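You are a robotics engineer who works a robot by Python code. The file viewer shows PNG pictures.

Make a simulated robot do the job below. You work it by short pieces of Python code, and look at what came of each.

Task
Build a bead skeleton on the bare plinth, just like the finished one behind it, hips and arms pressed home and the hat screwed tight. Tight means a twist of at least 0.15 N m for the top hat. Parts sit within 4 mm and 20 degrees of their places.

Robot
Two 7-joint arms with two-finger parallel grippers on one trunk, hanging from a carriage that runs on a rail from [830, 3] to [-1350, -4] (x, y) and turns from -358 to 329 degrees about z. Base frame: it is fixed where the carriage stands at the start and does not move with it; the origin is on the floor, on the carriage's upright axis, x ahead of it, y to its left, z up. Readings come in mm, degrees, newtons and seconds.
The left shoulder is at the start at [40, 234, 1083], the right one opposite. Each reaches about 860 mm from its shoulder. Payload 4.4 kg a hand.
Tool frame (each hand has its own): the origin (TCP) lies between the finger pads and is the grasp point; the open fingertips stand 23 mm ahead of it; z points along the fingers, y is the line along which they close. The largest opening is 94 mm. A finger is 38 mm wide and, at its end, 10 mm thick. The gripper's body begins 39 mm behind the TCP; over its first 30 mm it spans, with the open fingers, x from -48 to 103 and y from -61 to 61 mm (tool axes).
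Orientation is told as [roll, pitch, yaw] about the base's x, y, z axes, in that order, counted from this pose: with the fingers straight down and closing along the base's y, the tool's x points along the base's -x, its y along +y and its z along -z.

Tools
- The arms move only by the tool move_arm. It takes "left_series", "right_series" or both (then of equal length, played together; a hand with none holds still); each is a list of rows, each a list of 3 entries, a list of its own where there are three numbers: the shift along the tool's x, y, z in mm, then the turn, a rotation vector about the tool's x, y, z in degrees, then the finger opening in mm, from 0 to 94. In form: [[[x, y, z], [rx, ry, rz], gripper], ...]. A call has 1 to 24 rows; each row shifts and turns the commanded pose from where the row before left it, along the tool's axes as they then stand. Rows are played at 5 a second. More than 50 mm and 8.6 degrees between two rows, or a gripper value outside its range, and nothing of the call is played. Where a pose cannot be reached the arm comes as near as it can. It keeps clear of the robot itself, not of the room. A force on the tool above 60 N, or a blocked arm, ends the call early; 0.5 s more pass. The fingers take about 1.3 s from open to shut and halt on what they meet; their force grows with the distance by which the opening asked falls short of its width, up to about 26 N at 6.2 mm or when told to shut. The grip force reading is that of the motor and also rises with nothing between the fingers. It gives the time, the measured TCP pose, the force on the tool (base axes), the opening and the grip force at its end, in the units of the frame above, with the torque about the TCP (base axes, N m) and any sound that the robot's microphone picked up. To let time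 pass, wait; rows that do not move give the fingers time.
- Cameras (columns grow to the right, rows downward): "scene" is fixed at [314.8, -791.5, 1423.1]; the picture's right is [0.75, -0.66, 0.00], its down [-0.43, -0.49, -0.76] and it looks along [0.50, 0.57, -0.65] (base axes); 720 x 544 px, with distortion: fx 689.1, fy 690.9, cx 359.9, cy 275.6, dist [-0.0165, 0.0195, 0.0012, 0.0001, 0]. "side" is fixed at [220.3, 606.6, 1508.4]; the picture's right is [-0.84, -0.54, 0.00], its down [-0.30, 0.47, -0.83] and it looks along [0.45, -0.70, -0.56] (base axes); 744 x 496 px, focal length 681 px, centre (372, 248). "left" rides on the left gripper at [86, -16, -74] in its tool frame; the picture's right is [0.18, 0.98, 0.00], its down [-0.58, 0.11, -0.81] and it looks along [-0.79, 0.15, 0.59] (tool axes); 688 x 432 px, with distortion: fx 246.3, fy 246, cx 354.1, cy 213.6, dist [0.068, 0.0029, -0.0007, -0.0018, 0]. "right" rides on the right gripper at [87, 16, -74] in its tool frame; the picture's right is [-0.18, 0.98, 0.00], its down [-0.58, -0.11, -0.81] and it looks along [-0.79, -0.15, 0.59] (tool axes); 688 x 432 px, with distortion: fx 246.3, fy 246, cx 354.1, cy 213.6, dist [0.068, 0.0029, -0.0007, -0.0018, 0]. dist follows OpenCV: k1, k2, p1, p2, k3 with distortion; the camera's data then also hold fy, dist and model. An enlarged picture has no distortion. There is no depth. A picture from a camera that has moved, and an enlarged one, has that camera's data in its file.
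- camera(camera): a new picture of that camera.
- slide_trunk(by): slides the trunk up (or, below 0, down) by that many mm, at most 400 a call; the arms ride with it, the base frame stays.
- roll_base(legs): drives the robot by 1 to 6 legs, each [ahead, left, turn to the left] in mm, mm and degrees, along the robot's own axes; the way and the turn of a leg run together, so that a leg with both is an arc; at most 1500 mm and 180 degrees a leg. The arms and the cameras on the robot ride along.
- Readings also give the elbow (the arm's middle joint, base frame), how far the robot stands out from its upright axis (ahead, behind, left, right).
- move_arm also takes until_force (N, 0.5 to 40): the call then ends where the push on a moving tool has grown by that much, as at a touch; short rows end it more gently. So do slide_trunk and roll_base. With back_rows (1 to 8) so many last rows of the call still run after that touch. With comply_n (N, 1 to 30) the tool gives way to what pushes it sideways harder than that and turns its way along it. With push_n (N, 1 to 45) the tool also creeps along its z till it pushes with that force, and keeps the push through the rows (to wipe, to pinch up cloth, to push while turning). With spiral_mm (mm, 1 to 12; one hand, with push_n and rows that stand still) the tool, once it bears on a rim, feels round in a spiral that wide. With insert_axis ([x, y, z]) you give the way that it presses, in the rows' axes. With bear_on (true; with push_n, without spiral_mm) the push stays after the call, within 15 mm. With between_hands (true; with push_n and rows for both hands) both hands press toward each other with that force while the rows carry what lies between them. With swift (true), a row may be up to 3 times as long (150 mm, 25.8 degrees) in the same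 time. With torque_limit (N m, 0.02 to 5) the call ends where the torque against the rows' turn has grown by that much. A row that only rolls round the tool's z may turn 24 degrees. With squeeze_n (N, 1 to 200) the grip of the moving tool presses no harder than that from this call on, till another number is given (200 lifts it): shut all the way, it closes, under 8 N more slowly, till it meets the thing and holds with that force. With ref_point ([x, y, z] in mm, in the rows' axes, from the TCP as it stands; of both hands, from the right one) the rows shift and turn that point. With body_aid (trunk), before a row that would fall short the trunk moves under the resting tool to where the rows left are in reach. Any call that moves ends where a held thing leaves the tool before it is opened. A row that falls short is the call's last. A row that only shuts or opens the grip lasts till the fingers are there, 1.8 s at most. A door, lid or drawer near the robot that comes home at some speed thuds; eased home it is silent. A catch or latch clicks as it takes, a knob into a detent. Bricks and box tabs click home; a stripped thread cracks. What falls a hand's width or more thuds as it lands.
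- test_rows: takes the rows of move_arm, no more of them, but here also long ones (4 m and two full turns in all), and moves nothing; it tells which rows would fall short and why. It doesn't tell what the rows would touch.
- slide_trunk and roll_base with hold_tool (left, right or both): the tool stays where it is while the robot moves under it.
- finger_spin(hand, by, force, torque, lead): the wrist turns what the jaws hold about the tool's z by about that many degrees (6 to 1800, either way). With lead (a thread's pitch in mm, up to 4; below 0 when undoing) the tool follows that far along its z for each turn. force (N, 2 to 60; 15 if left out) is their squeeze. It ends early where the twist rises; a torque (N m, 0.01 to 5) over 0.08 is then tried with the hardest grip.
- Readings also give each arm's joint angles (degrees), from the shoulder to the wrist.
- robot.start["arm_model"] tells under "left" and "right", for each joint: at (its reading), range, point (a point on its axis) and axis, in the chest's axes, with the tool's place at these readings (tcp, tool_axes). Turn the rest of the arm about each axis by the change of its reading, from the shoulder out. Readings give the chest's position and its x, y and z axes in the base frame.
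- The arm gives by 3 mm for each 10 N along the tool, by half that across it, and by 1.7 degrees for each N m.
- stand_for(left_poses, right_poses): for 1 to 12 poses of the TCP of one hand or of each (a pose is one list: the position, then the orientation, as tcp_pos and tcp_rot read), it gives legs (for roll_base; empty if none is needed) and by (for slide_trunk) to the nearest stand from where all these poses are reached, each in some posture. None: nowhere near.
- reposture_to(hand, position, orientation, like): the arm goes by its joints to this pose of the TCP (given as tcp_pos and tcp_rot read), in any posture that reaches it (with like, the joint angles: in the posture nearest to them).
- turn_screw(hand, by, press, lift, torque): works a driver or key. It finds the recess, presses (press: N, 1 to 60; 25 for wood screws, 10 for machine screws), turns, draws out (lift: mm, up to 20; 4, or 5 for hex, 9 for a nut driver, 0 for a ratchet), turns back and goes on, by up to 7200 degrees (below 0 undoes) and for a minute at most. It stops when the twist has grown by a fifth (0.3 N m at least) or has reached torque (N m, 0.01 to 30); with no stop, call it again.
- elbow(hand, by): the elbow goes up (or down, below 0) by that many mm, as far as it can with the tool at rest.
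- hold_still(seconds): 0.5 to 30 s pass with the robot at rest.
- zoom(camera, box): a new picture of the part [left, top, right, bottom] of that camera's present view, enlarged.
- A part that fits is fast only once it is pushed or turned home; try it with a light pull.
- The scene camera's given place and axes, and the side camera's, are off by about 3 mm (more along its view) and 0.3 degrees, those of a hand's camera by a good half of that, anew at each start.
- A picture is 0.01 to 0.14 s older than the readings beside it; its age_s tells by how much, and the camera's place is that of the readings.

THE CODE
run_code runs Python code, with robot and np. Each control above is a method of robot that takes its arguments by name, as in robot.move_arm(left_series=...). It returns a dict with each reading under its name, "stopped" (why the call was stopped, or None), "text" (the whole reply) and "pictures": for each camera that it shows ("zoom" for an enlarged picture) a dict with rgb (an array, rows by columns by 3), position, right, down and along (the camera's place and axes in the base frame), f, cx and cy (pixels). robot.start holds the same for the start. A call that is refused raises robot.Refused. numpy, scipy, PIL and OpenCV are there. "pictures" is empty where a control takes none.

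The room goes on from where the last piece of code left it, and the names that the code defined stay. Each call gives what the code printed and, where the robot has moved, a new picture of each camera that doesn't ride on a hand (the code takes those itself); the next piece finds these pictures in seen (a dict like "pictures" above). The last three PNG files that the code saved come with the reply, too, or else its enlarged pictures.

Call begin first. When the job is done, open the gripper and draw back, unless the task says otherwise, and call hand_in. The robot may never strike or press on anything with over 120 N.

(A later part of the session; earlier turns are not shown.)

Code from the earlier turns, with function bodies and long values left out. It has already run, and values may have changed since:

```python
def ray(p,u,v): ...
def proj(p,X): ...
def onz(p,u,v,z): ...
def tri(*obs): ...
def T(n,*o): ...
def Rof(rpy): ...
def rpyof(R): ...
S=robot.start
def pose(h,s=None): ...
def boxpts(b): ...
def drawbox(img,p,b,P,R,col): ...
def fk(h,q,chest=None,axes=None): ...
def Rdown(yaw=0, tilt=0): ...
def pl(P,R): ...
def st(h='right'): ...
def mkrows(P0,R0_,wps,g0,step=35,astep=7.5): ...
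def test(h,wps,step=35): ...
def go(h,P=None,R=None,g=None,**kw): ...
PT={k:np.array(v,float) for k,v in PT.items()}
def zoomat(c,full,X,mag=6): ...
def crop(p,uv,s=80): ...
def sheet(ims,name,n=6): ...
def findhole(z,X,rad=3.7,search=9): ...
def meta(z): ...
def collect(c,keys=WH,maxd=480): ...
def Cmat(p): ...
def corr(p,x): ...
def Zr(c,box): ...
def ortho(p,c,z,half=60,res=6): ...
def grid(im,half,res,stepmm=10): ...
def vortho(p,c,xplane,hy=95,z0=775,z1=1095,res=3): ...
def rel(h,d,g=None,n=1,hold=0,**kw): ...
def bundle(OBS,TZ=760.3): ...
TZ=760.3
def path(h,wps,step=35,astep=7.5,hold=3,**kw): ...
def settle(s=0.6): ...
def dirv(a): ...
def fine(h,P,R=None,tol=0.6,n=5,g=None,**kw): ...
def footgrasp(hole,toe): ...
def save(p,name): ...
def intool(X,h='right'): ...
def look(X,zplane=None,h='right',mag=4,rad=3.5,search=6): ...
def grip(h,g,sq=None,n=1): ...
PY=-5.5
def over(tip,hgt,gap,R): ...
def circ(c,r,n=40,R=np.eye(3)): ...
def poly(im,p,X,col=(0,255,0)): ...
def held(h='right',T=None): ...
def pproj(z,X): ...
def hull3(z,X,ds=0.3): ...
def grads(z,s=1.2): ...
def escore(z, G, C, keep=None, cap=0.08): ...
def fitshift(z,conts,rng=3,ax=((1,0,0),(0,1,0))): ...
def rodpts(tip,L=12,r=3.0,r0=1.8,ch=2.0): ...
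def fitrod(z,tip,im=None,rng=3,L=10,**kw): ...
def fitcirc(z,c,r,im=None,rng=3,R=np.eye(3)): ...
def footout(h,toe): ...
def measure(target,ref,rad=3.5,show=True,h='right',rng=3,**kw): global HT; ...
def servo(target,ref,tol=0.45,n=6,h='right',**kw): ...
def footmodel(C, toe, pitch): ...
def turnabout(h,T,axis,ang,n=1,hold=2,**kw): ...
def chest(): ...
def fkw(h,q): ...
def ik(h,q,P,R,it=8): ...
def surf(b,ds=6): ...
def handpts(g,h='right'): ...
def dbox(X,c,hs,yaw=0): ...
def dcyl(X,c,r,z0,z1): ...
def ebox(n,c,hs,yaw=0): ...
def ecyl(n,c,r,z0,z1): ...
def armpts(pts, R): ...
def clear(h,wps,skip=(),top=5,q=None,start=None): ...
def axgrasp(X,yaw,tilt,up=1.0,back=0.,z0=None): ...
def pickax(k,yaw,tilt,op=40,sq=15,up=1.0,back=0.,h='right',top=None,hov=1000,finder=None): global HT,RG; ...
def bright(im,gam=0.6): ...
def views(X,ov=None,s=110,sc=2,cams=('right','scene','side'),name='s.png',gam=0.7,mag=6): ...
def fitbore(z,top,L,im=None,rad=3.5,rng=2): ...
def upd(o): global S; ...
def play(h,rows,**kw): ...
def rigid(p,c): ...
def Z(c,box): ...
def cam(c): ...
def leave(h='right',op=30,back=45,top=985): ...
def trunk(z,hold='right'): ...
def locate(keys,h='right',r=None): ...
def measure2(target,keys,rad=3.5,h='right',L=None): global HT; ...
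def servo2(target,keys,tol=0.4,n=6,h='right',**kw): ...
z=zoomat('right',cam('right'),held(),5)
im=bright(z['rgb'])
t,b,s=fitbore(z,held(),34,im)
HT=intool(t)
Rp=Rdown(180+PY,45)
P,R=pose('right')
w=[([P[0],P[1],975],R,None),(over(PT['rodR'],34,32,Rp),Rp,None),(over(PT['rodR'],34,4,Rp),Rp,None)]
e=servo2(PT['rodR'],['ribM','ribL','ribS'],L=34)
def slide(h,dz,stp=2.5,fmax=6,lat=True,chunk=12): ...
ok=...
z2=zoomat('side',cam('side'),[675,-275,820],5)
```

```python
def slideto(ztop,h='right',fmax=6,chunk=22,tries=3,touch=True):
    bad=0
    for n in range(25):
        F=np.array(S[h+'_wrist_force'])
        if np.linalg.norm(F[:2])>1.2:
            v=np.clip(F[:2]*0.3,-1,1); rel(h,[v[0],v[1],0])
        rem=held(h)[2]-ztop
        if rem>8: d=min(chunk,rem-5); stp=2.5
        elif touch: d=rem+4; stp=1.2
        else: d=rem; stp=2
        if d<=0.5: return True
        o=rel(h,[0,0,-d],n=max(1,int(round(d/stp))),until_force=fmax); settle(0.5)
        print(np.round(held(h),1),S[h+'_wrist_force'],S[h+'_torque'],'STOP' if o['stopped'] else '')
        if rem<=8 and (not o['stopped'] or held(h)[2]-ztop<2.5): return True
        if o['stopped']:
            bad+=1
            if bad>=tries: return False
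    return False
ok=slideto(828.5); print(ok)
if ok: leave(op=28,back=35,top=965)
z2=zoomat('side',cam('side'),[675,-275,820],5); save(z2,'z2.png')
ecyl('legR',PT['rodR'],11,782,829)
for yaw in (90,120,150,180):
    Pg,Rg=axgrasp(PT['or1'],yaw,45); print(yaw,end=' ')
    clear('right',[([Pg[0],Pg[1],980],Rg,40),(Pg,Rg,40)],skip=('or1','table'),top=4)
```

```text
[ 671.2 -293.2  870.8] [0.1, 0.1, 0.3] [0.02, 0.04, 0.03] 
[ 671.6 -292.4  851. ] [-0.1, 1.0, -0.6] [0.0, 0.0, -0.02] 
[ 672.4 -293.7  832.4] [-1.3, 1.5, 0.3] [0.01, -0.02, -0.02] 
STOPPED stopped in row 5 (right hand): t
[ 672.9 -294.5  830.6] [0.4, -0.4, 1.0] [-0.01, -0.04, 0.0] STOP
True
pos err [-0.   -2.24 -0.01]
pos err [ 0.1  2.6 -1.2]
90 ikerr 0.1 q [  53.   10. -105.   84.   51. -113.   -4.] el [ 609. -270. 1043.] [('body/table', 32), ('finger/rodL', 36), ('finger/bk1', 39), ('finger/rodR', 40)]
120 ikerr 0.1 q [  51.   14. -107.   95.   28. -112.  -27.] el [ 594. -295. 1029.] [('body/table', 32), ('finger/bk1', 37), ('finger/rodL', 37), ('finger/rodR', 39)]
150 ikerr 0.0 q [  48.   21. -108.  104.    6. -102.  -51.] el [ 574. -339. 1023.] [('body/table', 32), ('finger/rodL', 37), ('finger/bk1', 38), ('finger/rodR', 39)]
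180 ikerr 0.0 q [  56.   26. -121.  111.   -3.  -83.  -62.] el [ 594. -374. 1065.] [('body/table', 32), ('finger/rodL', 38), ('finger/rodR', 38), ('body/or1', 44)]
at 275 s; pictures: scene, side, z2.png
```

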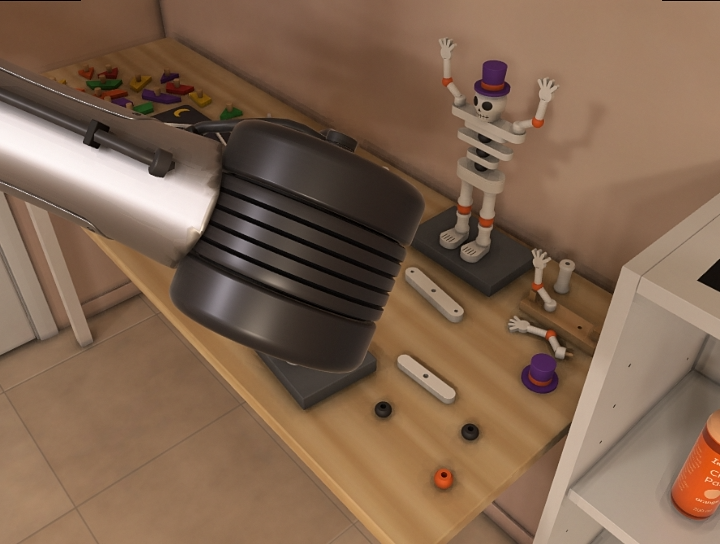

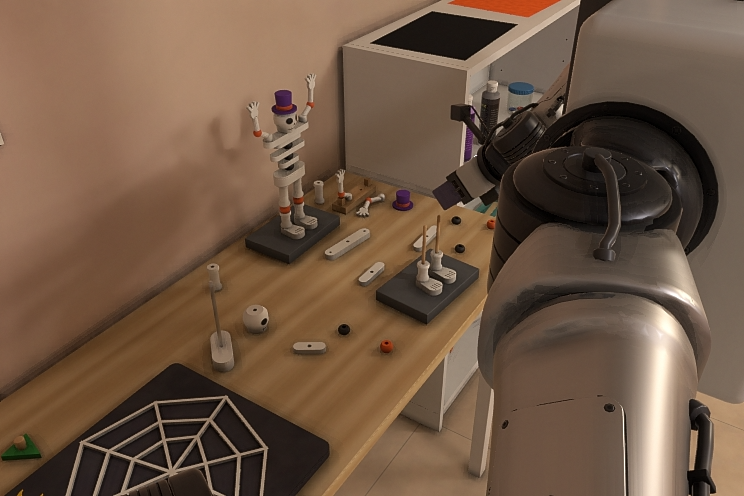

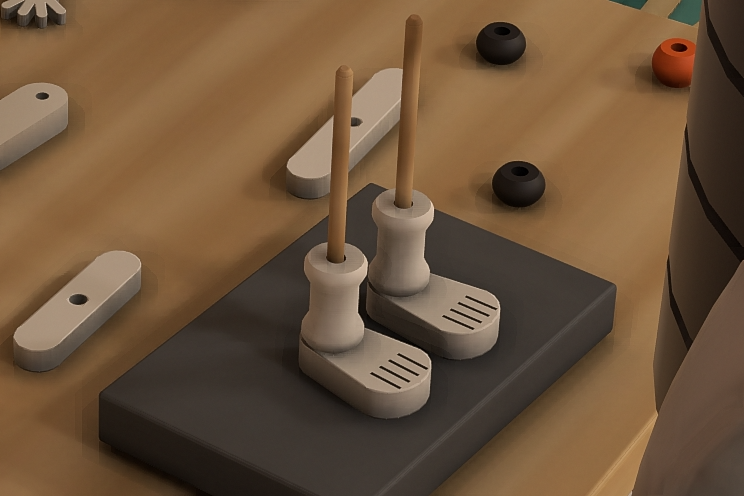

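```python
def afterpick(L,lift=30,h='right'):
    global HT
    P,R=pose(h); go(h,P+[0,0,lift],step=8)
    z=zoomat(h,cam(h),held(h),6); im=bright(z['rgb']); t,b,s=fitbore(z,held(h),L,im); print('shift',t-held(h),'bore',b-t,s); save(im,'b.png'); HT=intool(t,h)
def hover(tip,L,Rp,h='right',safe=975,mid=[],chk=None):
    P,R=pose(h)
    w=[([P[0],P[1],max(safe,P[2])],R,None)]+mid+[(over(tip,L,32,Rp),Rp,None),(over(tip,L,4,Rp),Rp,None)]
    res=clear(h,w+([(over(tip,L,-chk,Rp),Rp,None)] if chk else []),skip=('rodR','rodL','table','spine2')); t=test(h,w); print(t)
    if 'every row' not in t or min(res.values())<4: raise Exception('check')
    path(h,w[:-1]); go(h,*w[-1],step=8); st(h)
PT['or1'][2]=TZ+16; PT['or2'][2]=TZ+16
pickax('or1',170,45,up=0.3,hov=975); afterpick(16)
```

```text
pos err [-0.32 -4.61  2.9 ]
right t 278.0 P [651.0, -89.9, 817.4] rot [0.1, 45.0, 169.8] F [-0.5, -0.1, -0.1] T [-0.01, 0.01, 0.0] gap 39.6 gf 0.1 q [57.0, 24.2, -118.0, 113.2, 3.5, -92.8, -57.3] el [599.2, -362.2, 1067.4] stop None
seen [-1.   -0.75  0.  ]
pos err [-0.32  2.54 -1.  ]
seen [-0.65 -1.3   0.  ]
right t 281.2 P [648.3, -95.8, 790.1] rot [-0.2, 45.2, 169.6] F [0.1, -0.1, -0.1] T [0.01, -0.01, -0.03] gap 39.6 gf 0.2 q [54.7, 24.0, -119.1, 109.3, 0.8, -89.9, -56.0] el [592.2, -360.2, 1052.4] stop None
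right t 283.8 P [648.3, -95.8, 790.0] rot [-0.2, 45.2, 169.6] F [-1.0, 0.0, -0.4] T [0.03, 0.02, 0.01] gap 18.9 gf 14.7 q [54.7, 24.0, -119.1, 109.3, 0.8, -89.9, -56.0] el [592.2, -360.2, 1052.4] stop None
HT [-7.32  0.11 12.07] 0.35797399078743264
shift [ 0.   -0.05  0.  ] bore [  0.    0.1 -16. ] (np.float64(0.48846768185545525), np.float64(0.644921357020517))
at 285 s; pictures: scene, side, z.png, b.png
```

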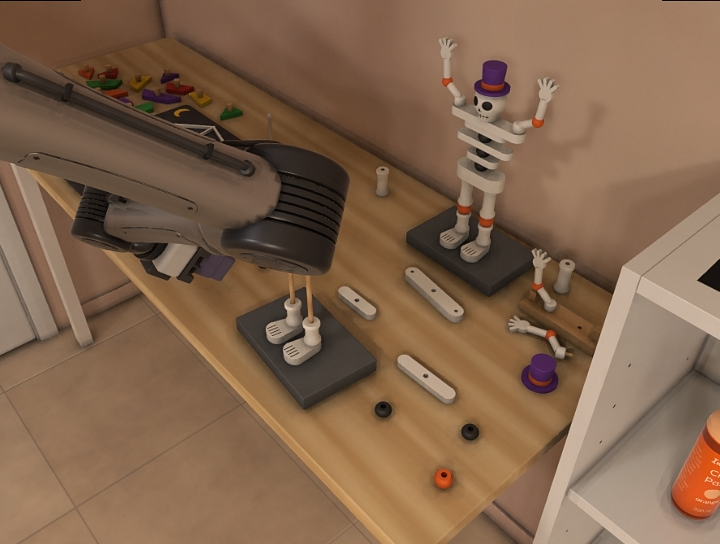

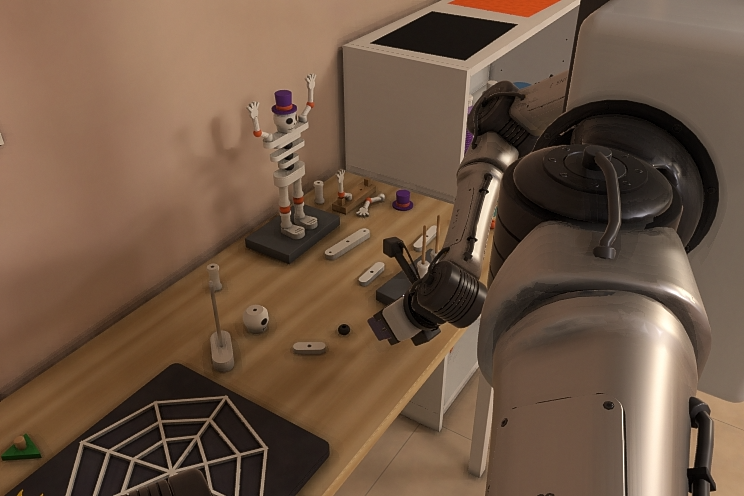

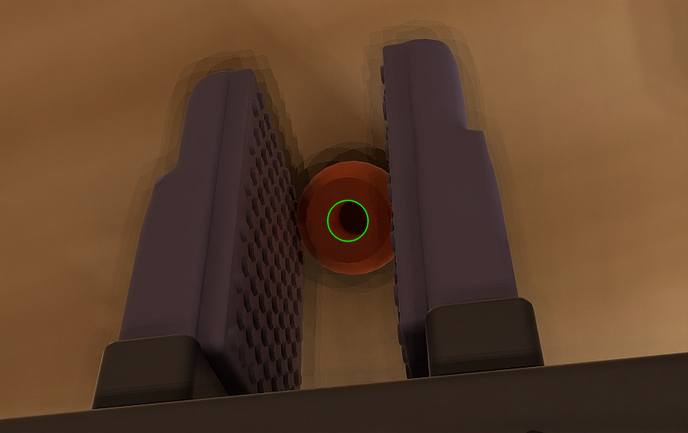

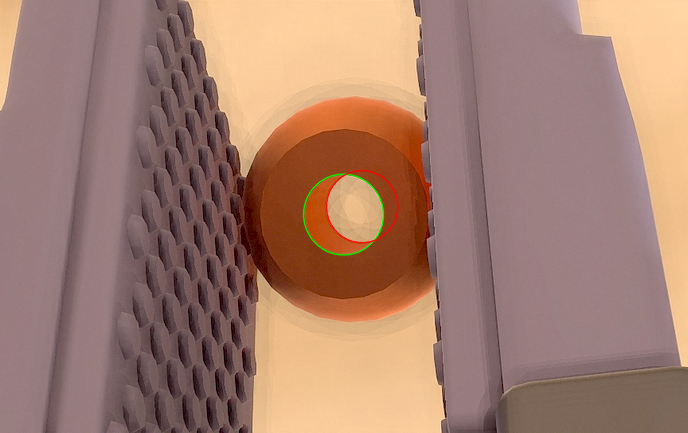

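```python
hover(PT['rodL'],16,Rp,safe=960,chk=79)
e=servo(PT['rodL'],PT['rodR'],tol=0.5,n=4); e2=measure2(PT['rodL'],['ribM','ribL','ribS'],L=16)
if np.linalg.norm(e[:2])<0.8:
    ok=slide('right',13,stp=1.5,fmax=6,chunk=13)
    if ok: ok=slideto(844.5)
    if ok: leave(op=28,back=30,top=960)
z2=zoomat('side',cam('side'),[675,-275,840],5); save(z2,'z2.png')
```

```text
ikerr 0.3 q [  64.   53. -120.  124.   -4.  -73.  -67.] el [ 530. -513. 1148.] [('finger/legL', 0), ('body/rodL', 10), ('body/rodR', 10), ('finger/legR', 21), ('finger/plinth', 46)]
every row is in reach
Traceback (most recent call last):
  File "code61", line 2, in <module>
    hover(PT['rodL'],16,Rp,safe=960,chk=79)
    ~~~~~^^^^^^^^^^^^^^^^^^^^^^^^^^^^^^^^^^
  File "code60", line 10, in hover
    if 'every row' not in t or min(res.values())<4: raise Exception('check')
                                                    ^^^^^^^^^^^^^^^^^^^^^^^^
Exception: check
at 285 s; pictures: scene, side
```

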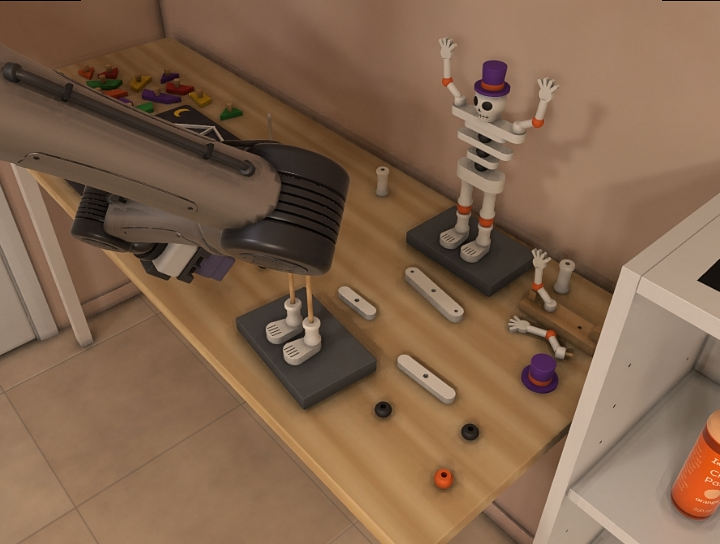

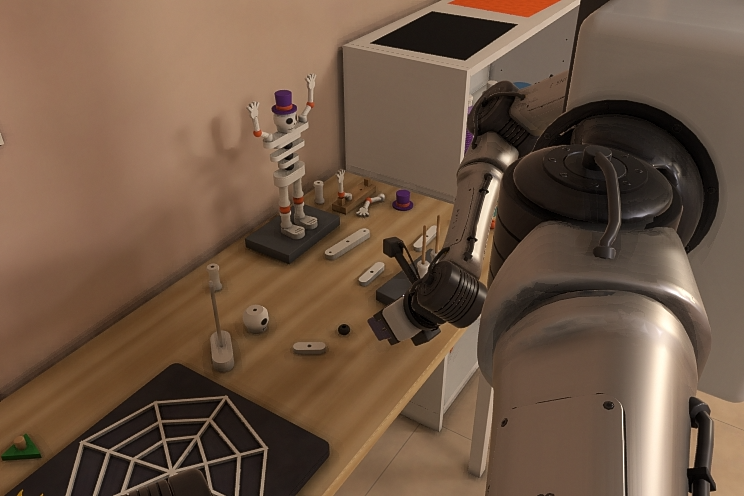

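```python
import inspect
_handpts=handpts
def handpts(g,h='right'): return _handpts(S[h+'_finger_gap'] if g==0 else g,h)
hover(PT['rodL'],16,Rp,safe=960,chk=72)
e=servo(PT['rodL'],PT['rodR'],tol=0.5,n=4); e2=measure2(PT['rodL'],['ribM','ribL','ribS'],L=16)
if np.linalg.norm(e[:2])<0.8:
    ok=slide('right',13,stp=1.5,fmax=6,chunk=13)
    if ok: ok=slideto(844.5)
    if ok: leave(op=28,back=30,top=960)
z2=zoomat('side',cam('side'),[675,-275,840],5); save(z2,'z2.png')
```

```text
ikerr 0.3 q [  65.   53. -120.  125.   -4.  -73.  -67.] el [ 529. -515. 1151.] [('finger/legL', 7), ('body/rodL', 11), ('body/rodR', 11), ('finger/legR', 14), ('finger/plinth', 53)]
every row is in reach
pos err [-0.9  -3.33  0.41]
right t 289.5 P [674.2, -246.7, 940.8] rot [0.0, 45.4, 174.8] F [0.3, -0.4, -0.2] T [0.02, 0.01, -0.01] gap 18.9 gf 14.4 q [73.4, 57.1, -118.9, 135.1, 4.2, -77.5, -72.0] el [525.7, -530.7, 1192.5] stop None
ref off [-0.75  0.05] hole shift [0. 0.] scores 0.95 0.42 ERR [ -1.75  -3.29 -19.61]
ref off [-1.8 -0.7] hole shift [0. 0.] scores 0.99 0.39 ERR [ -0.72  -0.15 -20.12]
ref off [-1.85 -0.75] hole shift [0. 0.] scores 0.98 0.39 ERR [ -0.65  -0.1  -20.01]
ref off [-1.5  -0.25] hole shift [0.05 0.  ] scores 0.99 0.43 ERR [ -0.07   0.8  -19.22]
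ref off [-0.85 -1.1 ] hole shift [-0.05  0.  ] scores 0.97 0.40 ERR [  0.05  -0.93 -20.51]
  locate [-0.65 -0.91  0.36] [('ribM', 0.03), ('ribL', 0.24), ('ribS', 0.24)]
hole shift [0. 0.] 0.40 ERR [  0.25  -0.74 -20.16]
at 292 s; pictures: scene, side, z.png, z2.png
```

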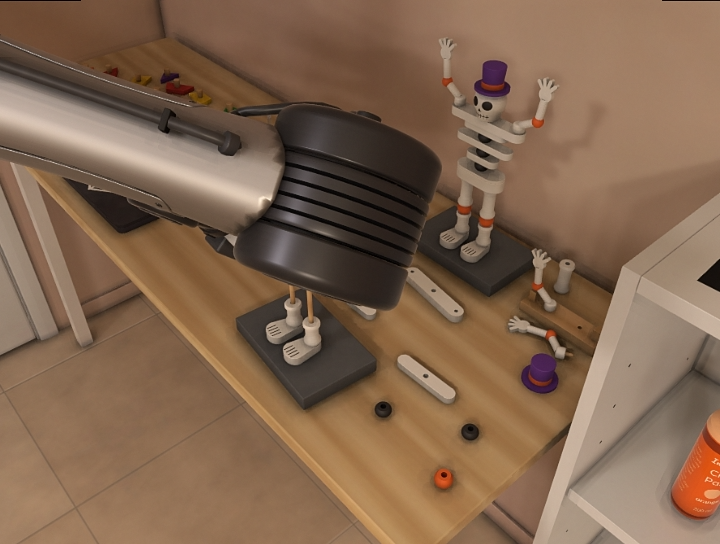

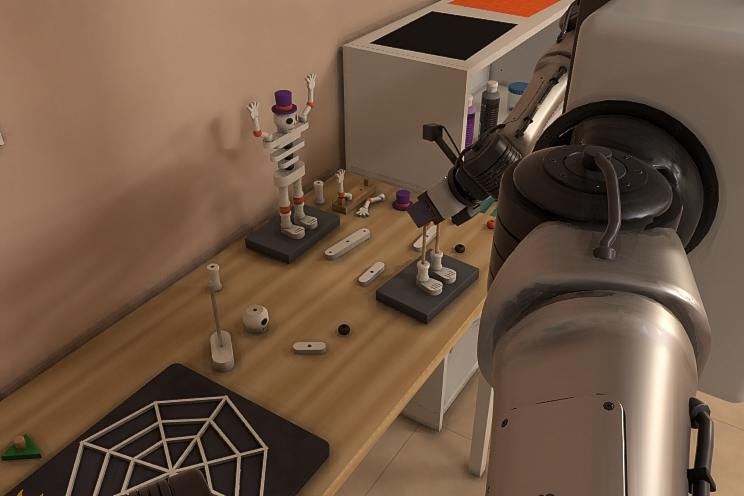

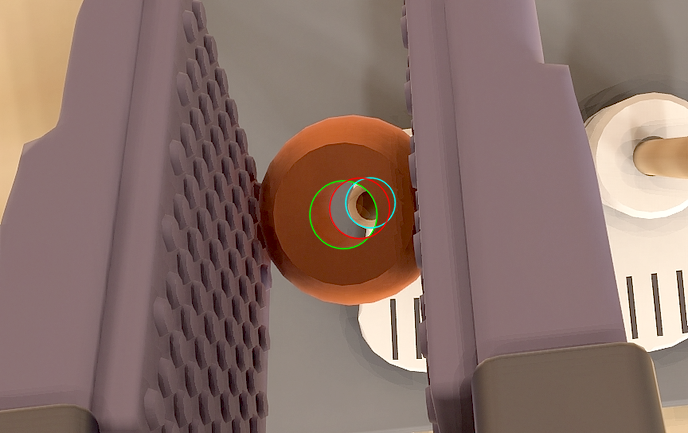

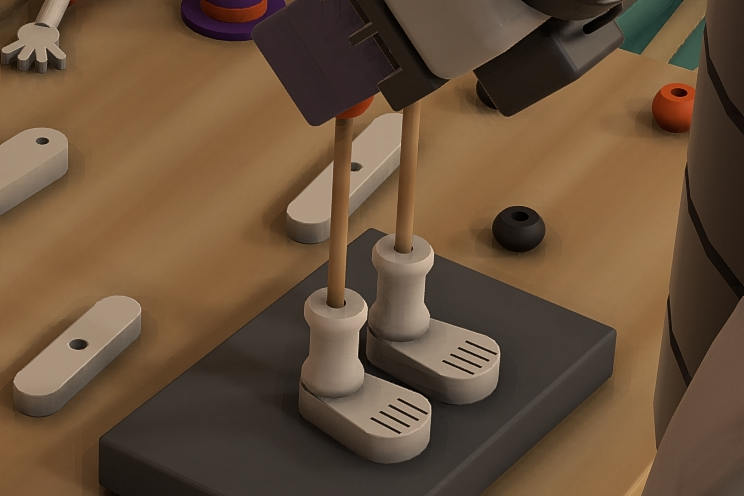

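```python
rel('right',[0.1,-0.5,0],hold=1)
ok=slide('right',13,stp=1.3,fmax=6,chunk=13)
if ok: ok=slideto(844.5)
if ok: leave(op=28,back=30,top=960)
z2=zoomat('side',cam('side'),[675,-275,840],5); save(z2,'z2.png')
ecyl('legL',PT['rodL'],11,782,845)
for yaw in (130,150,180,210):
    Pg,Rg=axgrasp(PT['or2'],yaw,45); print(yaw,end=' ')
    clear('right',[([Pg[0],Pg[1],965],Rg,40),(Pg,Rg,40)],skip=('or2','table'),top=4)
```

```text
[ 676.  -251.5  914.6] [ 0.2 -0.5 -0.3] [0.01, 0.0, 0.0] 
[ 675.6 -250.2  894.2] [-0.5, 0.0, 0.3] [0.0, -0.01, -0.01] 
[ 675.7 -251.5  870.9] [0.3, -0.9, 0.7] [-0.02, 0.0, 0.0] 
[ 675.2 -251.4  849.1] [0.0, -0.1, -0.2] [0.01, 0.0, 0.0] 
STOPPED stopped in row 6 (right hand): t
[ 676.2 -251.4  846.2] [-1.2, -1.5, 0.3] [-0.04, 0.0, 0.02] STOP
pos err [-0.31  1.84 -1.17]
pos err [-0.5 -1.9  0.9]
130 ikerr 0.3 q [  61.   67. -121.   99.    7.  -62.  -43.] el [ 456. -569. 1174.] [('finger/rodR', 24), ('finger/rodL', 25), ('finger/bk3', 30), ('body/table', 32)]
150 ikerr 0.0 q [  62.   71. -125.   99.   -9.  -49.  -47.] el [ 436. -580. 1186.] [('finger/rodR', 24), ('finger/rodL', 26), ('finger/bk3', 28), ('body/table', 32)]
180 ikerr 0.0 q [  64.   75. -128.   94.  -45.  -26.  -38.] el [ 416. -589. 1199.] [('finger/rodR', 25), ('finger/rodL', 27), ('body/table', 32), ('finger/bk3', 36)]
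210 ikerr 250.1 q [ -66.  111.    5.   92.   79.   33. -172.] el [ 455. -582. 1299.] [('finger/rodR', 26), ('finger/rodL', 28), ('body/table', 32), ('finger/bk3', 39)]
at 309 s; pictures: scene, side, z2.png
```

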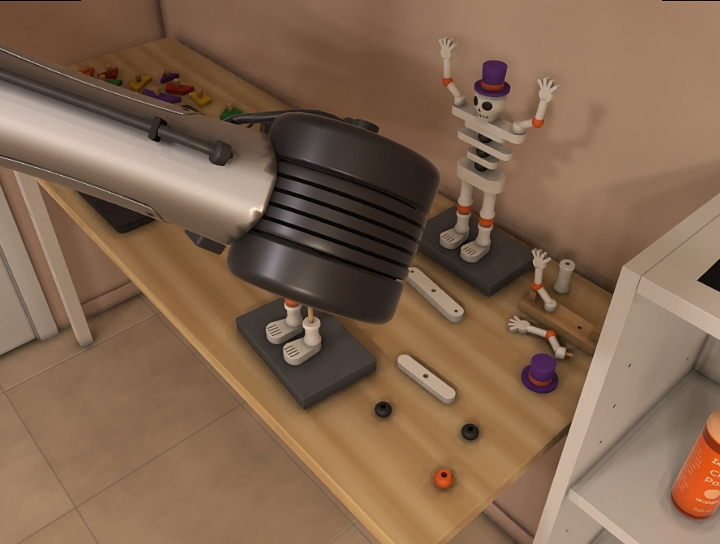

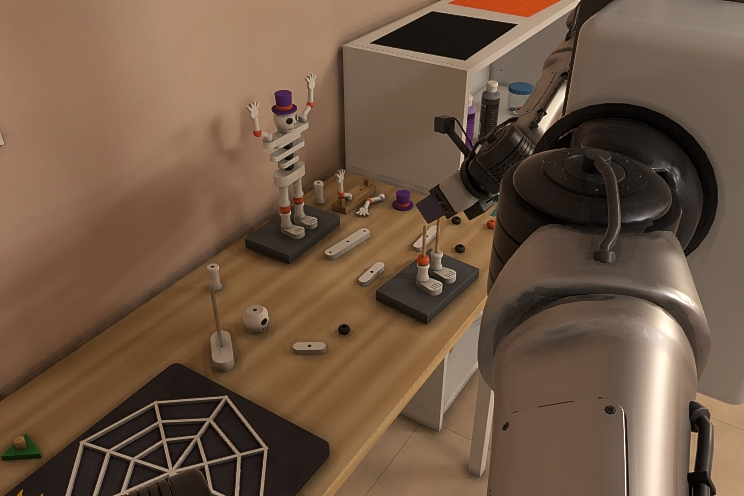

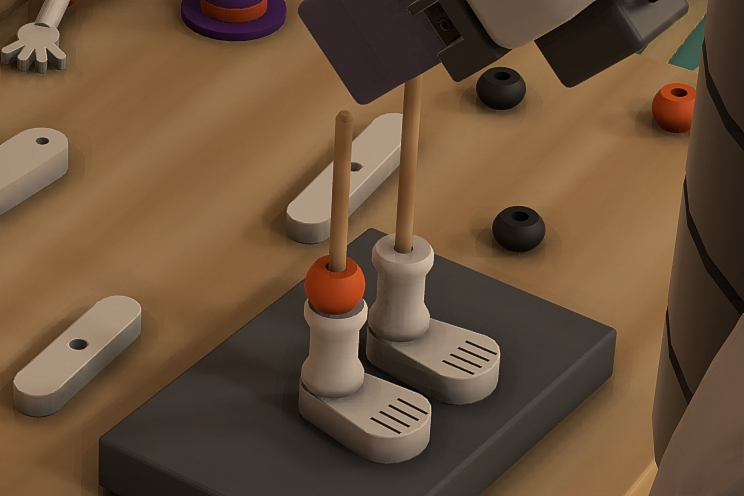

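```python
def servo2(target,keys,tol=0.5,n=4,h='right',**kw):
    for i in range(n):
        e=measure2(target,keys,h=h,**kw); m=np.linalg.norm(e[:2])
        if m<tol: return e
        if i==n-1: 
            if m<1.2: rel(h,[.5*e[0],.5*e[1],0],hold=1); return e*0.5
            return e
        k=0.9 if m>1.6 else 0.55
        rel(h,[k*e[0],k*e[1],0],hold=3)
def thread(tip,L,ztop,keys,op=28,back=30,top=960,h='right'):
    e=servo2(tip,keys,L=L,h=h); ok=False
    if np.linalg.norm(e[:2])<0.8:
        ok=slide(h,-e[2]*(2 if False else 1)*0+held(h)[2]-L-tip[2]+9,stp=1.3,fmax=6,chunk=20)
        if ok: ok=slideto(ztop,h=h)
        if ok and op: leave(h,op=op,back=back,top=top)
    print('threaded',ok); return ok
go('right',[655,-252,975])
pickax('or2',150,45,up=0.3,hov=975); afterpick(16)
hover(PT['rodR'],16,Rp,safe=970,chk=72)
thread(PT['rodR'],16,844.5,['ribM','ribL','ribS'])
z2=zoomat('side',cam('side'),[675,-275,840],5); save(z2,'z2.png')
```

```text
right t 313.4 P [666.3, -524.6, 820.4] rot [0.0, 44.7, 150.3] F [0.4, -0.3, 0.4] T [-0.01, 0.01, -0.03] gap 39.7 gf 0.1 q [64.6, 74.4, -123.5, 103.8, -6.6, -48.7, -52.4] el [420.2, -584.1, 1201.9] stop None
seen [ 0.15 -0.55  0.  ]
seen [ 0.05 -0.75  0.  ]
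STOPPED stopped in row 3 (right hand): t
right t 316.9 P [664.6, -526.9, 790.1] rot [0.1, 45.4, 149.9] F [0.2, 0.2, 0.7] T [-0.02, 0.02, 0.0] gap 39.7 gf 0.1 q [60.2, 70.7, -122.7, 98.6, -9.8, -48.5, -47.0] el [431.7, -576.2, 1182.4] stop None
right t 318.9 P [664.7, -526.7, 790.1] rot [0.0, 45.4, 149.9] F [-0.3, 0.2, 1.4] T [0.03, 0.01, -0.02] gap 17.7 gf 15.1 q [60.2, 70.7, -122.7, 98.6, -9.8, -48.5, -47.0] el [431.7, -576.2, 1182.4] stop None
HT [-8.29 -0.05 11.25] 0.36410049970244174
shift [-0.05 -0.05  0.  ] bore [ -0.05   0.1  -16.  ] (np.float64(0.5179141690681368), np.float64(0.7125502717235668))
ikerr 0.0 q [  64.   60. -119.  125.   -6.  -67.  -69.] el [ 494. -544. 1166.] [('finger/legR', 7), ('body/rodR', 9), ('body/rodL', 10), ('finger/legL', 12), ('body/legL', 47)]
every row is in reach
pos err [-0.17  3.58 -0.12]
right t 325.0 P [669.2, -291.0, 941.4] rot [0.4, 45.0, 174.9] F [-0.1, 0.0, -0.5] T [0.0, -0.02, 0.01] gap 17.7 gf 15.3 q [70.6, 65.7, -115.9, 134.8, 2.7, -70.6, -76.9] el [476.8, -565.0, 1197.6] stop None
  locate [-1.31 -0.92 -0.88] [('ribM', 0.08), ('ribL', 0.29), ('ribS', 0.29)]
hole shift [0.05 0.  ] 0.42 ERR [ -0.02  -2.08 -21.  ]
  locate [-0.91 -0.34 -1.74] [('ribM', 0.08), ('ribL', 0.3), ('ribS', 0.29)]
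hole shift [0. 0.] 0.44 ERR [ -0.13  -0.49 -20.87]
  locate [-0.85 -0.37 -1.75] [('ribM', 0.06), ('ribL', 0.31), ('ribS', 0.32)]
hole shift [0. 0.] 0.44 ERR [ -0.16  -0.63 -20.87]
  locate [-0.84 -0.35 -1.78] [('ribM', 0.07), ('ribL', 0.32), ('ribS', 0.32)]
hole shift [0. 0.] 0.44 ERR [ -0.15  -0.6  -20.91]
[ 672.  -293.7  913.1] [-0.8  0.6  0.7] [0.0, 0.0, -0.03] 
STOPPED stopped in row 9 (right hand): t
[ 671.1 -293.4  896.6] [-3.2, -0.2, -0.1] [0.0, 0.03, 0.02] STOP
[ 673.  -292.7  874.5] [-0.6, 0.0, -0.1] [-0.03, -0.02, 0.01] 
[ 672.4 -293.4  852.6] [0.3, -0.1, 0.5] [-0.03, 0.02, 0.03] 
[ 672.6 -293.9  849. ] [-0.8, 0.1, 0.5] [0.01, -0.02, 0.04] 
STOPPED stopped in row 6 (right hand): t
[ 673.2 -294.3  845.7] [-0.2, 0.8, 0.4] [-0.01, 0.01, -0.02] STOP
threaded True
at 347 s; pictures: scene, side, b.png, z.png, z2.png
```

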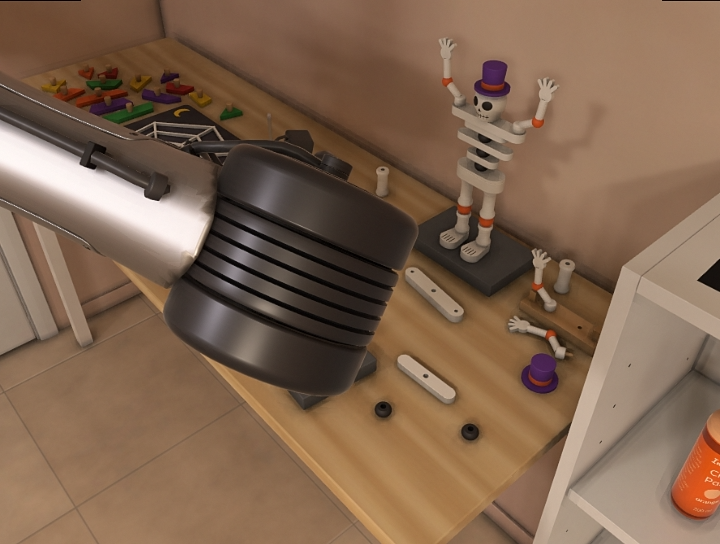

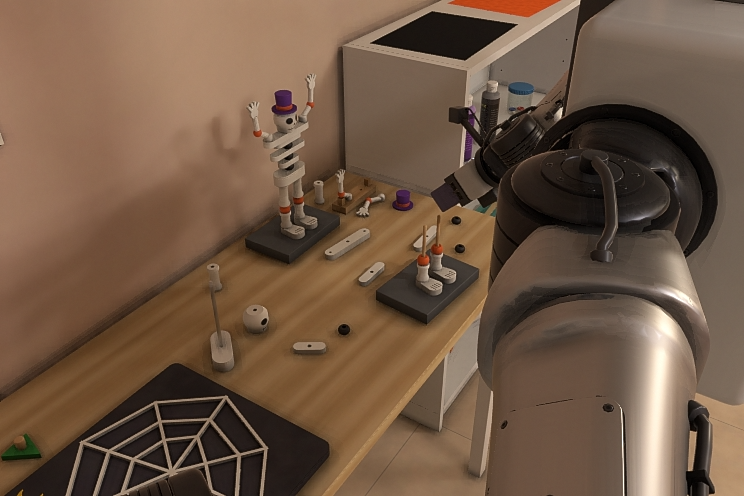

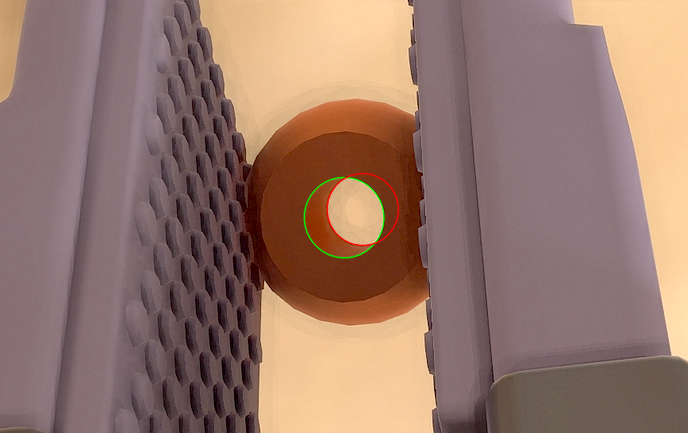

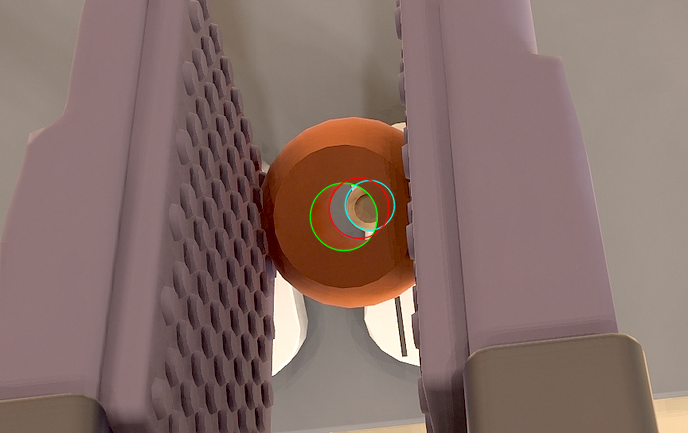

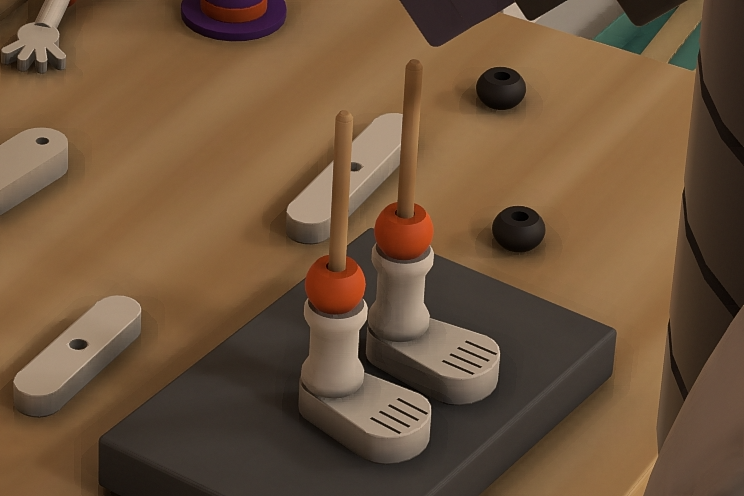

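```python
ecyl('legR',PT['rodR'],11,782,845)
def whatif(h,dx,dz,wps,**kw):
    # clearance if the chest stood elsewhere (tool held)
    global S
    S0=S; P,R=pose(h); t,_,_=fkw(h,S[h+'_joint angles']); q=np.array(S[h+'_joint angles']); S=dict(S); c0=np.array(S0['chest position'])
    try:
        for s in np.linspace(0,1,8)[1:]:
            S['chest position']=c0+np.array([dx,0,dz])*s; q,e=ik(h,q,t,R)
        S[h+'_joint angles']=q; return clear(h,wps,**kw)
    finally: S=S0
go('right',[760,-260,1000],Rdown(175,35))
for yaw in (165,180,195,210):
    Pg,Rg=axgrasp(PT['thigh1'],yaw,45); print('t1',yaw,end=' ')
    whatif('right',0,-70,[([850,-100,1000],Rg,40),([Pg[0],Pg[1],900],Rg,40),(Pg,Rg,40)],skip=('thigh1','table'),top=4)
for yaw,tl in ((200,45),(225,45),(240,45),(255,45),(240,30),(255,30),(270,30),(270,45)):
    Pg,Rg=axgrasp(PT['thigh2'],yaw,tl); print('t2',yaw,tl,end=' ')
    whatif('right',50,-70,[([850,-430,1000],Rdown((yaw+175)/2,tl),34),([Pg[0],Pg[1]-15,920],Rg,34),(Pg+[0,0,55],Rg,34),(Pg,Rg,34)],skip=('thigh2','table'),top=4)
```

```text
pos err [-1.6  0.  -1.3]
t1 165 ikerr 0.3 q [  70.    3. -107.   44.   36.  -50.  -89.] el [ 661. -219. 1055.] [('body/thigh1', 21), ('body/skull', 30), ('body/table', 32), ('wrist/spine', 40)]
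t1 180 ikerr 0.3 q [  70.    8. -108.   50.   35.  -40.  -99.] el [ 662. -253. 1059.] [('body/thigh1', 21), ('body/skull', 30), ('body/table', 32), ('cam/wall', 42)]
t1 195 ikerr 0.3 q [  71.   11. -108.   51.   41.  -28. -115.] el [ 662. -275. 1062.] [('body/thigh1', 21), ('body/table', 32), ('cam/wall', 35), ('body/skull', 43)]
t1 210 ikerr 0.3 q [  73.   12. -114.   49.   68.  -15. -147.] el [ 665. -280. 1073.] [('body/thigh1', 21), ('cam/wall', 31), ('body/table', 32), ('wrist/marms', 34)]
t2 200 45 ikerr 479.3 q [  82.   34. -146.   47.   41.   16. -101.] el [ 678. -426. 1123.] [('wrist/shelf', -53), ('fore/shelf', -32), ('body/arm1', -8), ('finger/arm1', 3)]
t2 225 45 ikerr 416.5 q [ -66.  147.   -4.   70.   76.   41. -137.] el [ 662. -439. 1294.] [('body/arm1', -8), ('cam/wall', 1), ('finger/arm1', 2), ('wrist/shelf', 3)]
t2 240 45 ikerr 1111.5 q [-66. 147. 147.   2. 164. 115. 172.] el [ 648. -422. 1351.] [('fore/table', -59), ('fore/plinth', -52), ('fore0/plinth', -40), ('wrist/arm1', -37)]
t2 255 45 ikerr 1436.4 q [ -66.  -23. -147.    2. -164. -115.  172.] el [  42.  -73. 1082.] [('wrist/shelf', -6), ('fore/table', -5), ('body/arm1', -3), ('fore0/table', -2)]
t2 240 30 ikerr 952.7 q [ 170.  147.  147.   99.  164.  111. -112.] el [ 333. -424.  872.] [('wrist/table', -69), ('fore/table', -56), ('wrist/plinth', -25), ('wrist/shelf', -23)]
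t2 255 30 ikerr 1445.7 q [ -66.  -23. -142.    2.  136. -115.  172.] el [  44.  -71. 1081.] [('wrist/shelf', -13), ('cam/marms', -3), ('body/arm1', -3), ('cam/wall', -1)]
t2 270 30 ikerr 1413.8 q [ -66.  -23. -137.    2.   15. -115.  172.] el [  45.  -69. 1079.] [('cam/marms', -8), ('body/wall', 1), ('wrist/shelf', 6), ('body/arm1', 7)]
t2 270 45 ikerr 1130.2 q [  92.   44.   23.    2. -164.   54. -132.] el [ 621. -503. 1235.] [('body/wall', 1), ('wrist/shelf', 6), ('body/arm1', 7), ('finger/rack', 14)]
at 348 s; pictures: scene, side
```

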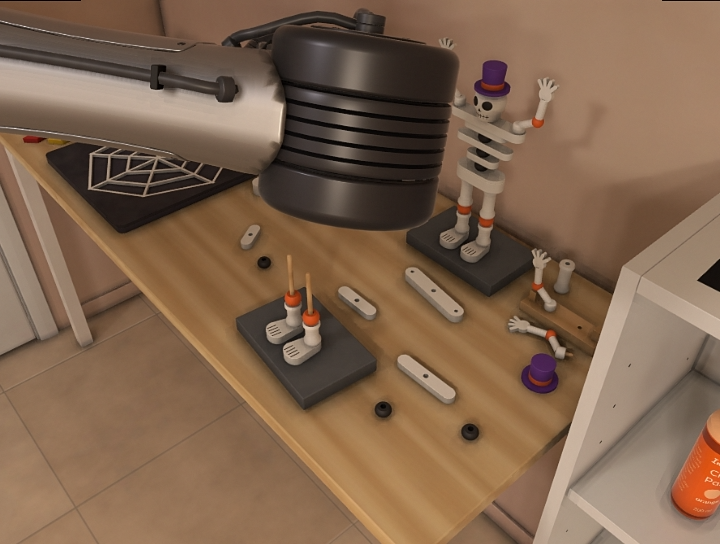

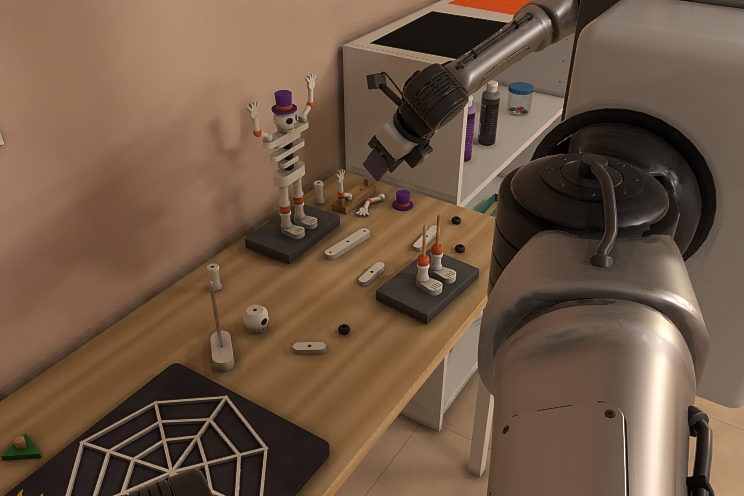

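```python
trunk(1215)
Pg,Rg=axgrasp(PT['thigh1'],170,45)
w=[([850,-100,1000],Rg,40),([Pg[0],Pg[1],900],Rg,40)]
clear('right',w+[(Pg,Rg,40)],skip=('thigh1','table')); print(test('right',w+[(Pg,Rg,40)]))
path('right',w); st()
pickax('thigh1',170,45,up=0.5,hov=890); afterpick(48)
save(cam('right'),'r.png'); r1=cam('right')
```

```text
chest [271.7, 0.4, 1218.8]
ikerr 0.3 q [  67.    2. -108.   40.   34.  -44.  -93.] el [ 655. -216. 1064.] [('body/thigh1', 21), ('body/skull', 29), ('body/table', 32), ('cam/wall', 43), ('wrist/skull', 45)]
every row is in reach
right t 353.7 P [996.7, -68.5, 900.0] rot [-0.1, 45.0, 170.0] F [0.8, 0.4, 0.2] T [-0.01, 0.0, -0.02] gap 40.0 gf 0.1 q [77.1, 10.7, -104.1, 61.1, 37.7, -56.6, -93.9] el [672.1, -270.9, 1128.7] stop None
right t 355.0 P [997.8, -66.7, 852.9] rot [-0.2, 45.0, 170.0] F [-0.2, -0.8, 0.3] T [-0.06, 0.0, 0.0] gap 40.0 gf 0.1 q [72.4, 7.6, -104.7, 53.5, 35.1, -51.9, -93.3] el [668.5, -253.7, 1100.8] stop None
seen [-0.5 -0.7  0. ]
seen [-1.    0.45  0.  ]
right t 359.2 P [997.5, -65.9, 790.5] rot [-0.1, 44.9, 170.0] F [-0.7, 0.6, 0.9] T [0.02, -0.04, 0.0] gap 40.0 gf 0.0 q [66.1, 2.3, -105.1, 40.3, 32.6, -44.3, -93.8] el [650.8, -216.2, 1060.8] stop None
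right t 361.3 P [997.1, -65.5, 790.2] rot [-0.2, 45.0, 169.6] F [0.0, -0.7, -0.5] T [-0.01, -0.03, 0.0] gap 20.0 gf 15.1 q [66.0, 2.2, -105.0, 40.1, 32.5, -44.6, -93.5] el [651.3, -215.2, 1058.7] stop None
HT [ 15.38   0.12 -10.27] 0.25470248685152264
pos err [ 1.   2.4 -1.4]
shift [-0.1  0.   0. ] bore [  0.   0. -48.] (np.float64(0.2978294052985065), 0)
at 363 s; pictures: scene, side, z.png, b.png, r.png
```

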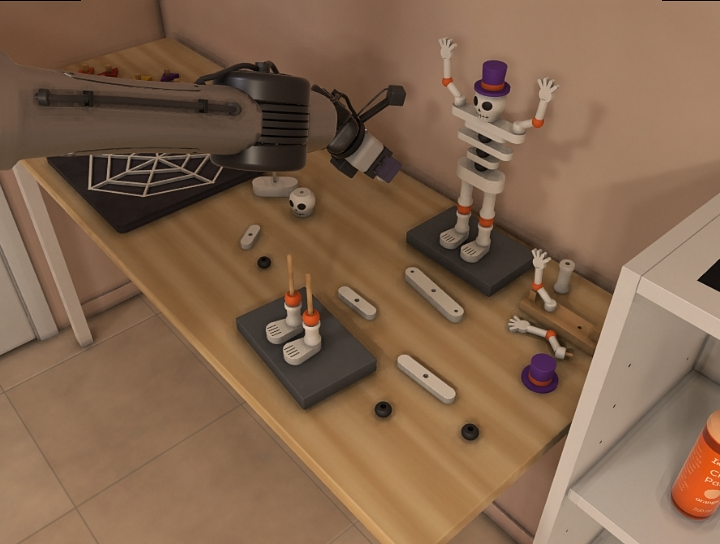

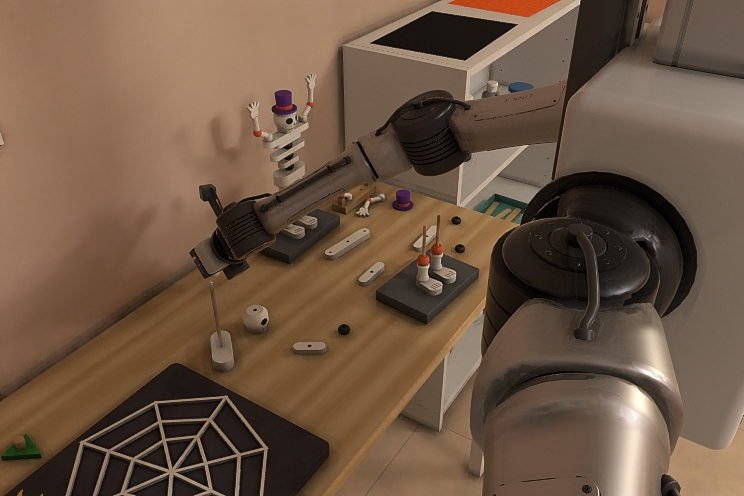

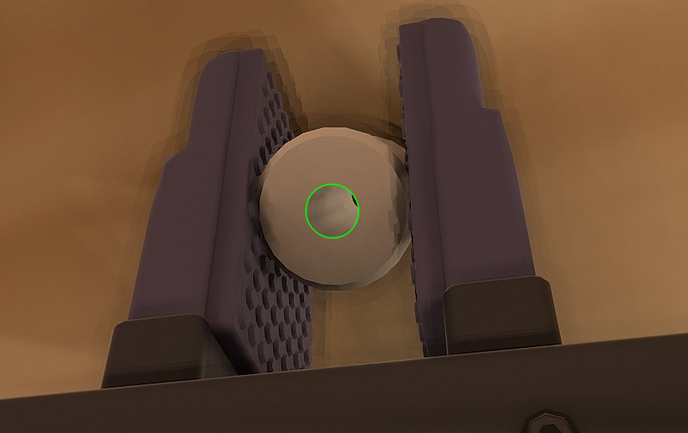

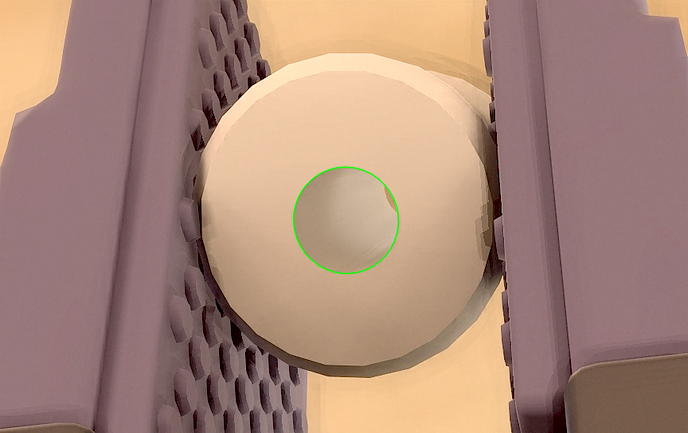

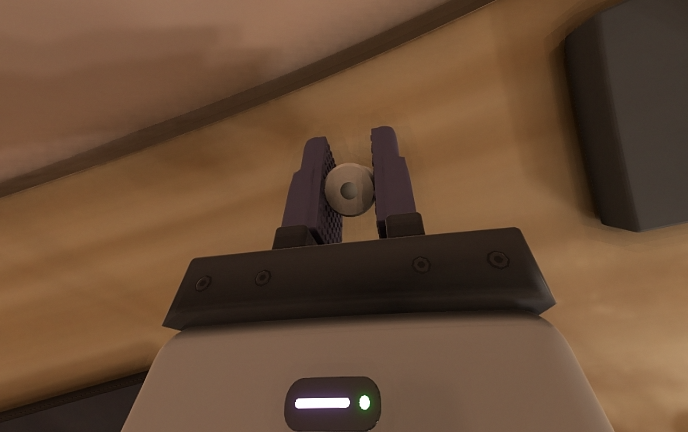

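```python
for uv in [(100,167),(300,86),(450,24)]: print('table back',onz(r1,*uv,TZ))
P,R=pose('right'); path('right',[([P[0]-20,P[1],900],R,None),([800,-150,1000],R,None)]); trunk(1280)
def hover(tip,L,Rp,h='right',safe=975,mid=[],chk=None,hi=30):
    P,R=pose(h)
    w=([([P[0],P[1],safe],R,None)] if safe>P[2] else [])+mid+[(over(tip,L,hi,Rp),Rp,None),(over(tip,L,4,Rp),Rp,None)]
    res=clear(h,w+([(over(tip,L,-chk,Rp),Rp,None)] if chk else []),skip=('rodR','rodL','table','spine2')); t=test(h,w); print(t)
    if 'every row' not in t or min(res.values())<4: raise Exception('check')
    path(h,w[:-1]); go(h,*w[-1],step=8); st(h)
hover(PT['rodL'],48,Rp,chk=56)
thread(PT['rodL'],48,892.5,['ribM','ribL','ribS'],top=975)
z2=zoomat('side',cam('side'),[675,-275,840],5); save(z2,'z2.png')
```

```text
table back [1071.67  122.56  760.3 ]
table back [1075.23  -45.19  760.3 ]
table back [1073.07 -144.11  760.3 ]
chest [271.7, 0.4, 1282.0]
ikerr 0.0 q [  67.   53. -123.  126.   -3.  -74.  -66.] el [ 536. -515. 1171.] [('finger/legL', 7), ('finger/legR', 13), ('body/rodL', 21), ('body/rodR', 21), ('body/legL', 60)]
every row is in reach
right t 370.7 P [673.8, -248.9, 942.8] rot [0.0, 45.0, 174.4] F [0.3, -0.9, -0.3] T [-0.01, 0.02, -0.01] gap 20.0 gf 14.9 q [74.0, 56.4, -120.8, 134.0, 3.8, -77.0, -70.4] el [530.9, -529.7, 1199.6] stop None
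  locate [-0.78  0.61  0.59] [('ribM', 0.09), ('ribL', 0.09), ('ribS', 0.11)]
hole shift [0.05 0.05] 0.39 ERR [ -1.48  -0.56 -52.85]
  locate [-0.77  0.78 -0.46] [('ribM', 0.11), ('ribL', 0.17), ('ribS', 0.17)]
hole shift [0. 0.] 0.39 ERR [ -0.86   0.31 -53.8 ]
  locate [-0.96 -0.19 -0.89] [('ribM', 0.12), ('ribL', 0.12), ('ribS', 0.11)]
hole shift [0. 0.] 0.39 ERR [ -0.45  -0.16 -53.13]
[ 675.9 -251.3  948.3] [ 0.2  0.3 -0.1] [0.04, 0.03, 0.0] 
[ 676.2 -250.8  926.1] [-1.1, -2.0, 1.5] [-0.05, 0.01, 0.0] 
[ 676.5 -252.3  904.9] [0.0, 0.5, 0.0] [0.02, -0.01, 0.0] 
[ 674.4 -250.9  897.9] [-0.3, 0.6, -0.1] [0.05, -0.03, -0.01] 
STOPPED stopped in row 7 (right hand): t
[ 676.6 -250.8  892.6] [-1.1, -0.2, 0.2] [-0.01, -0.01, 0.03] STOP
pos err [ 1.4  1.6 -2.1]
threaded True
at 388 s; pictures: scene, side, z.png, z2.png
```

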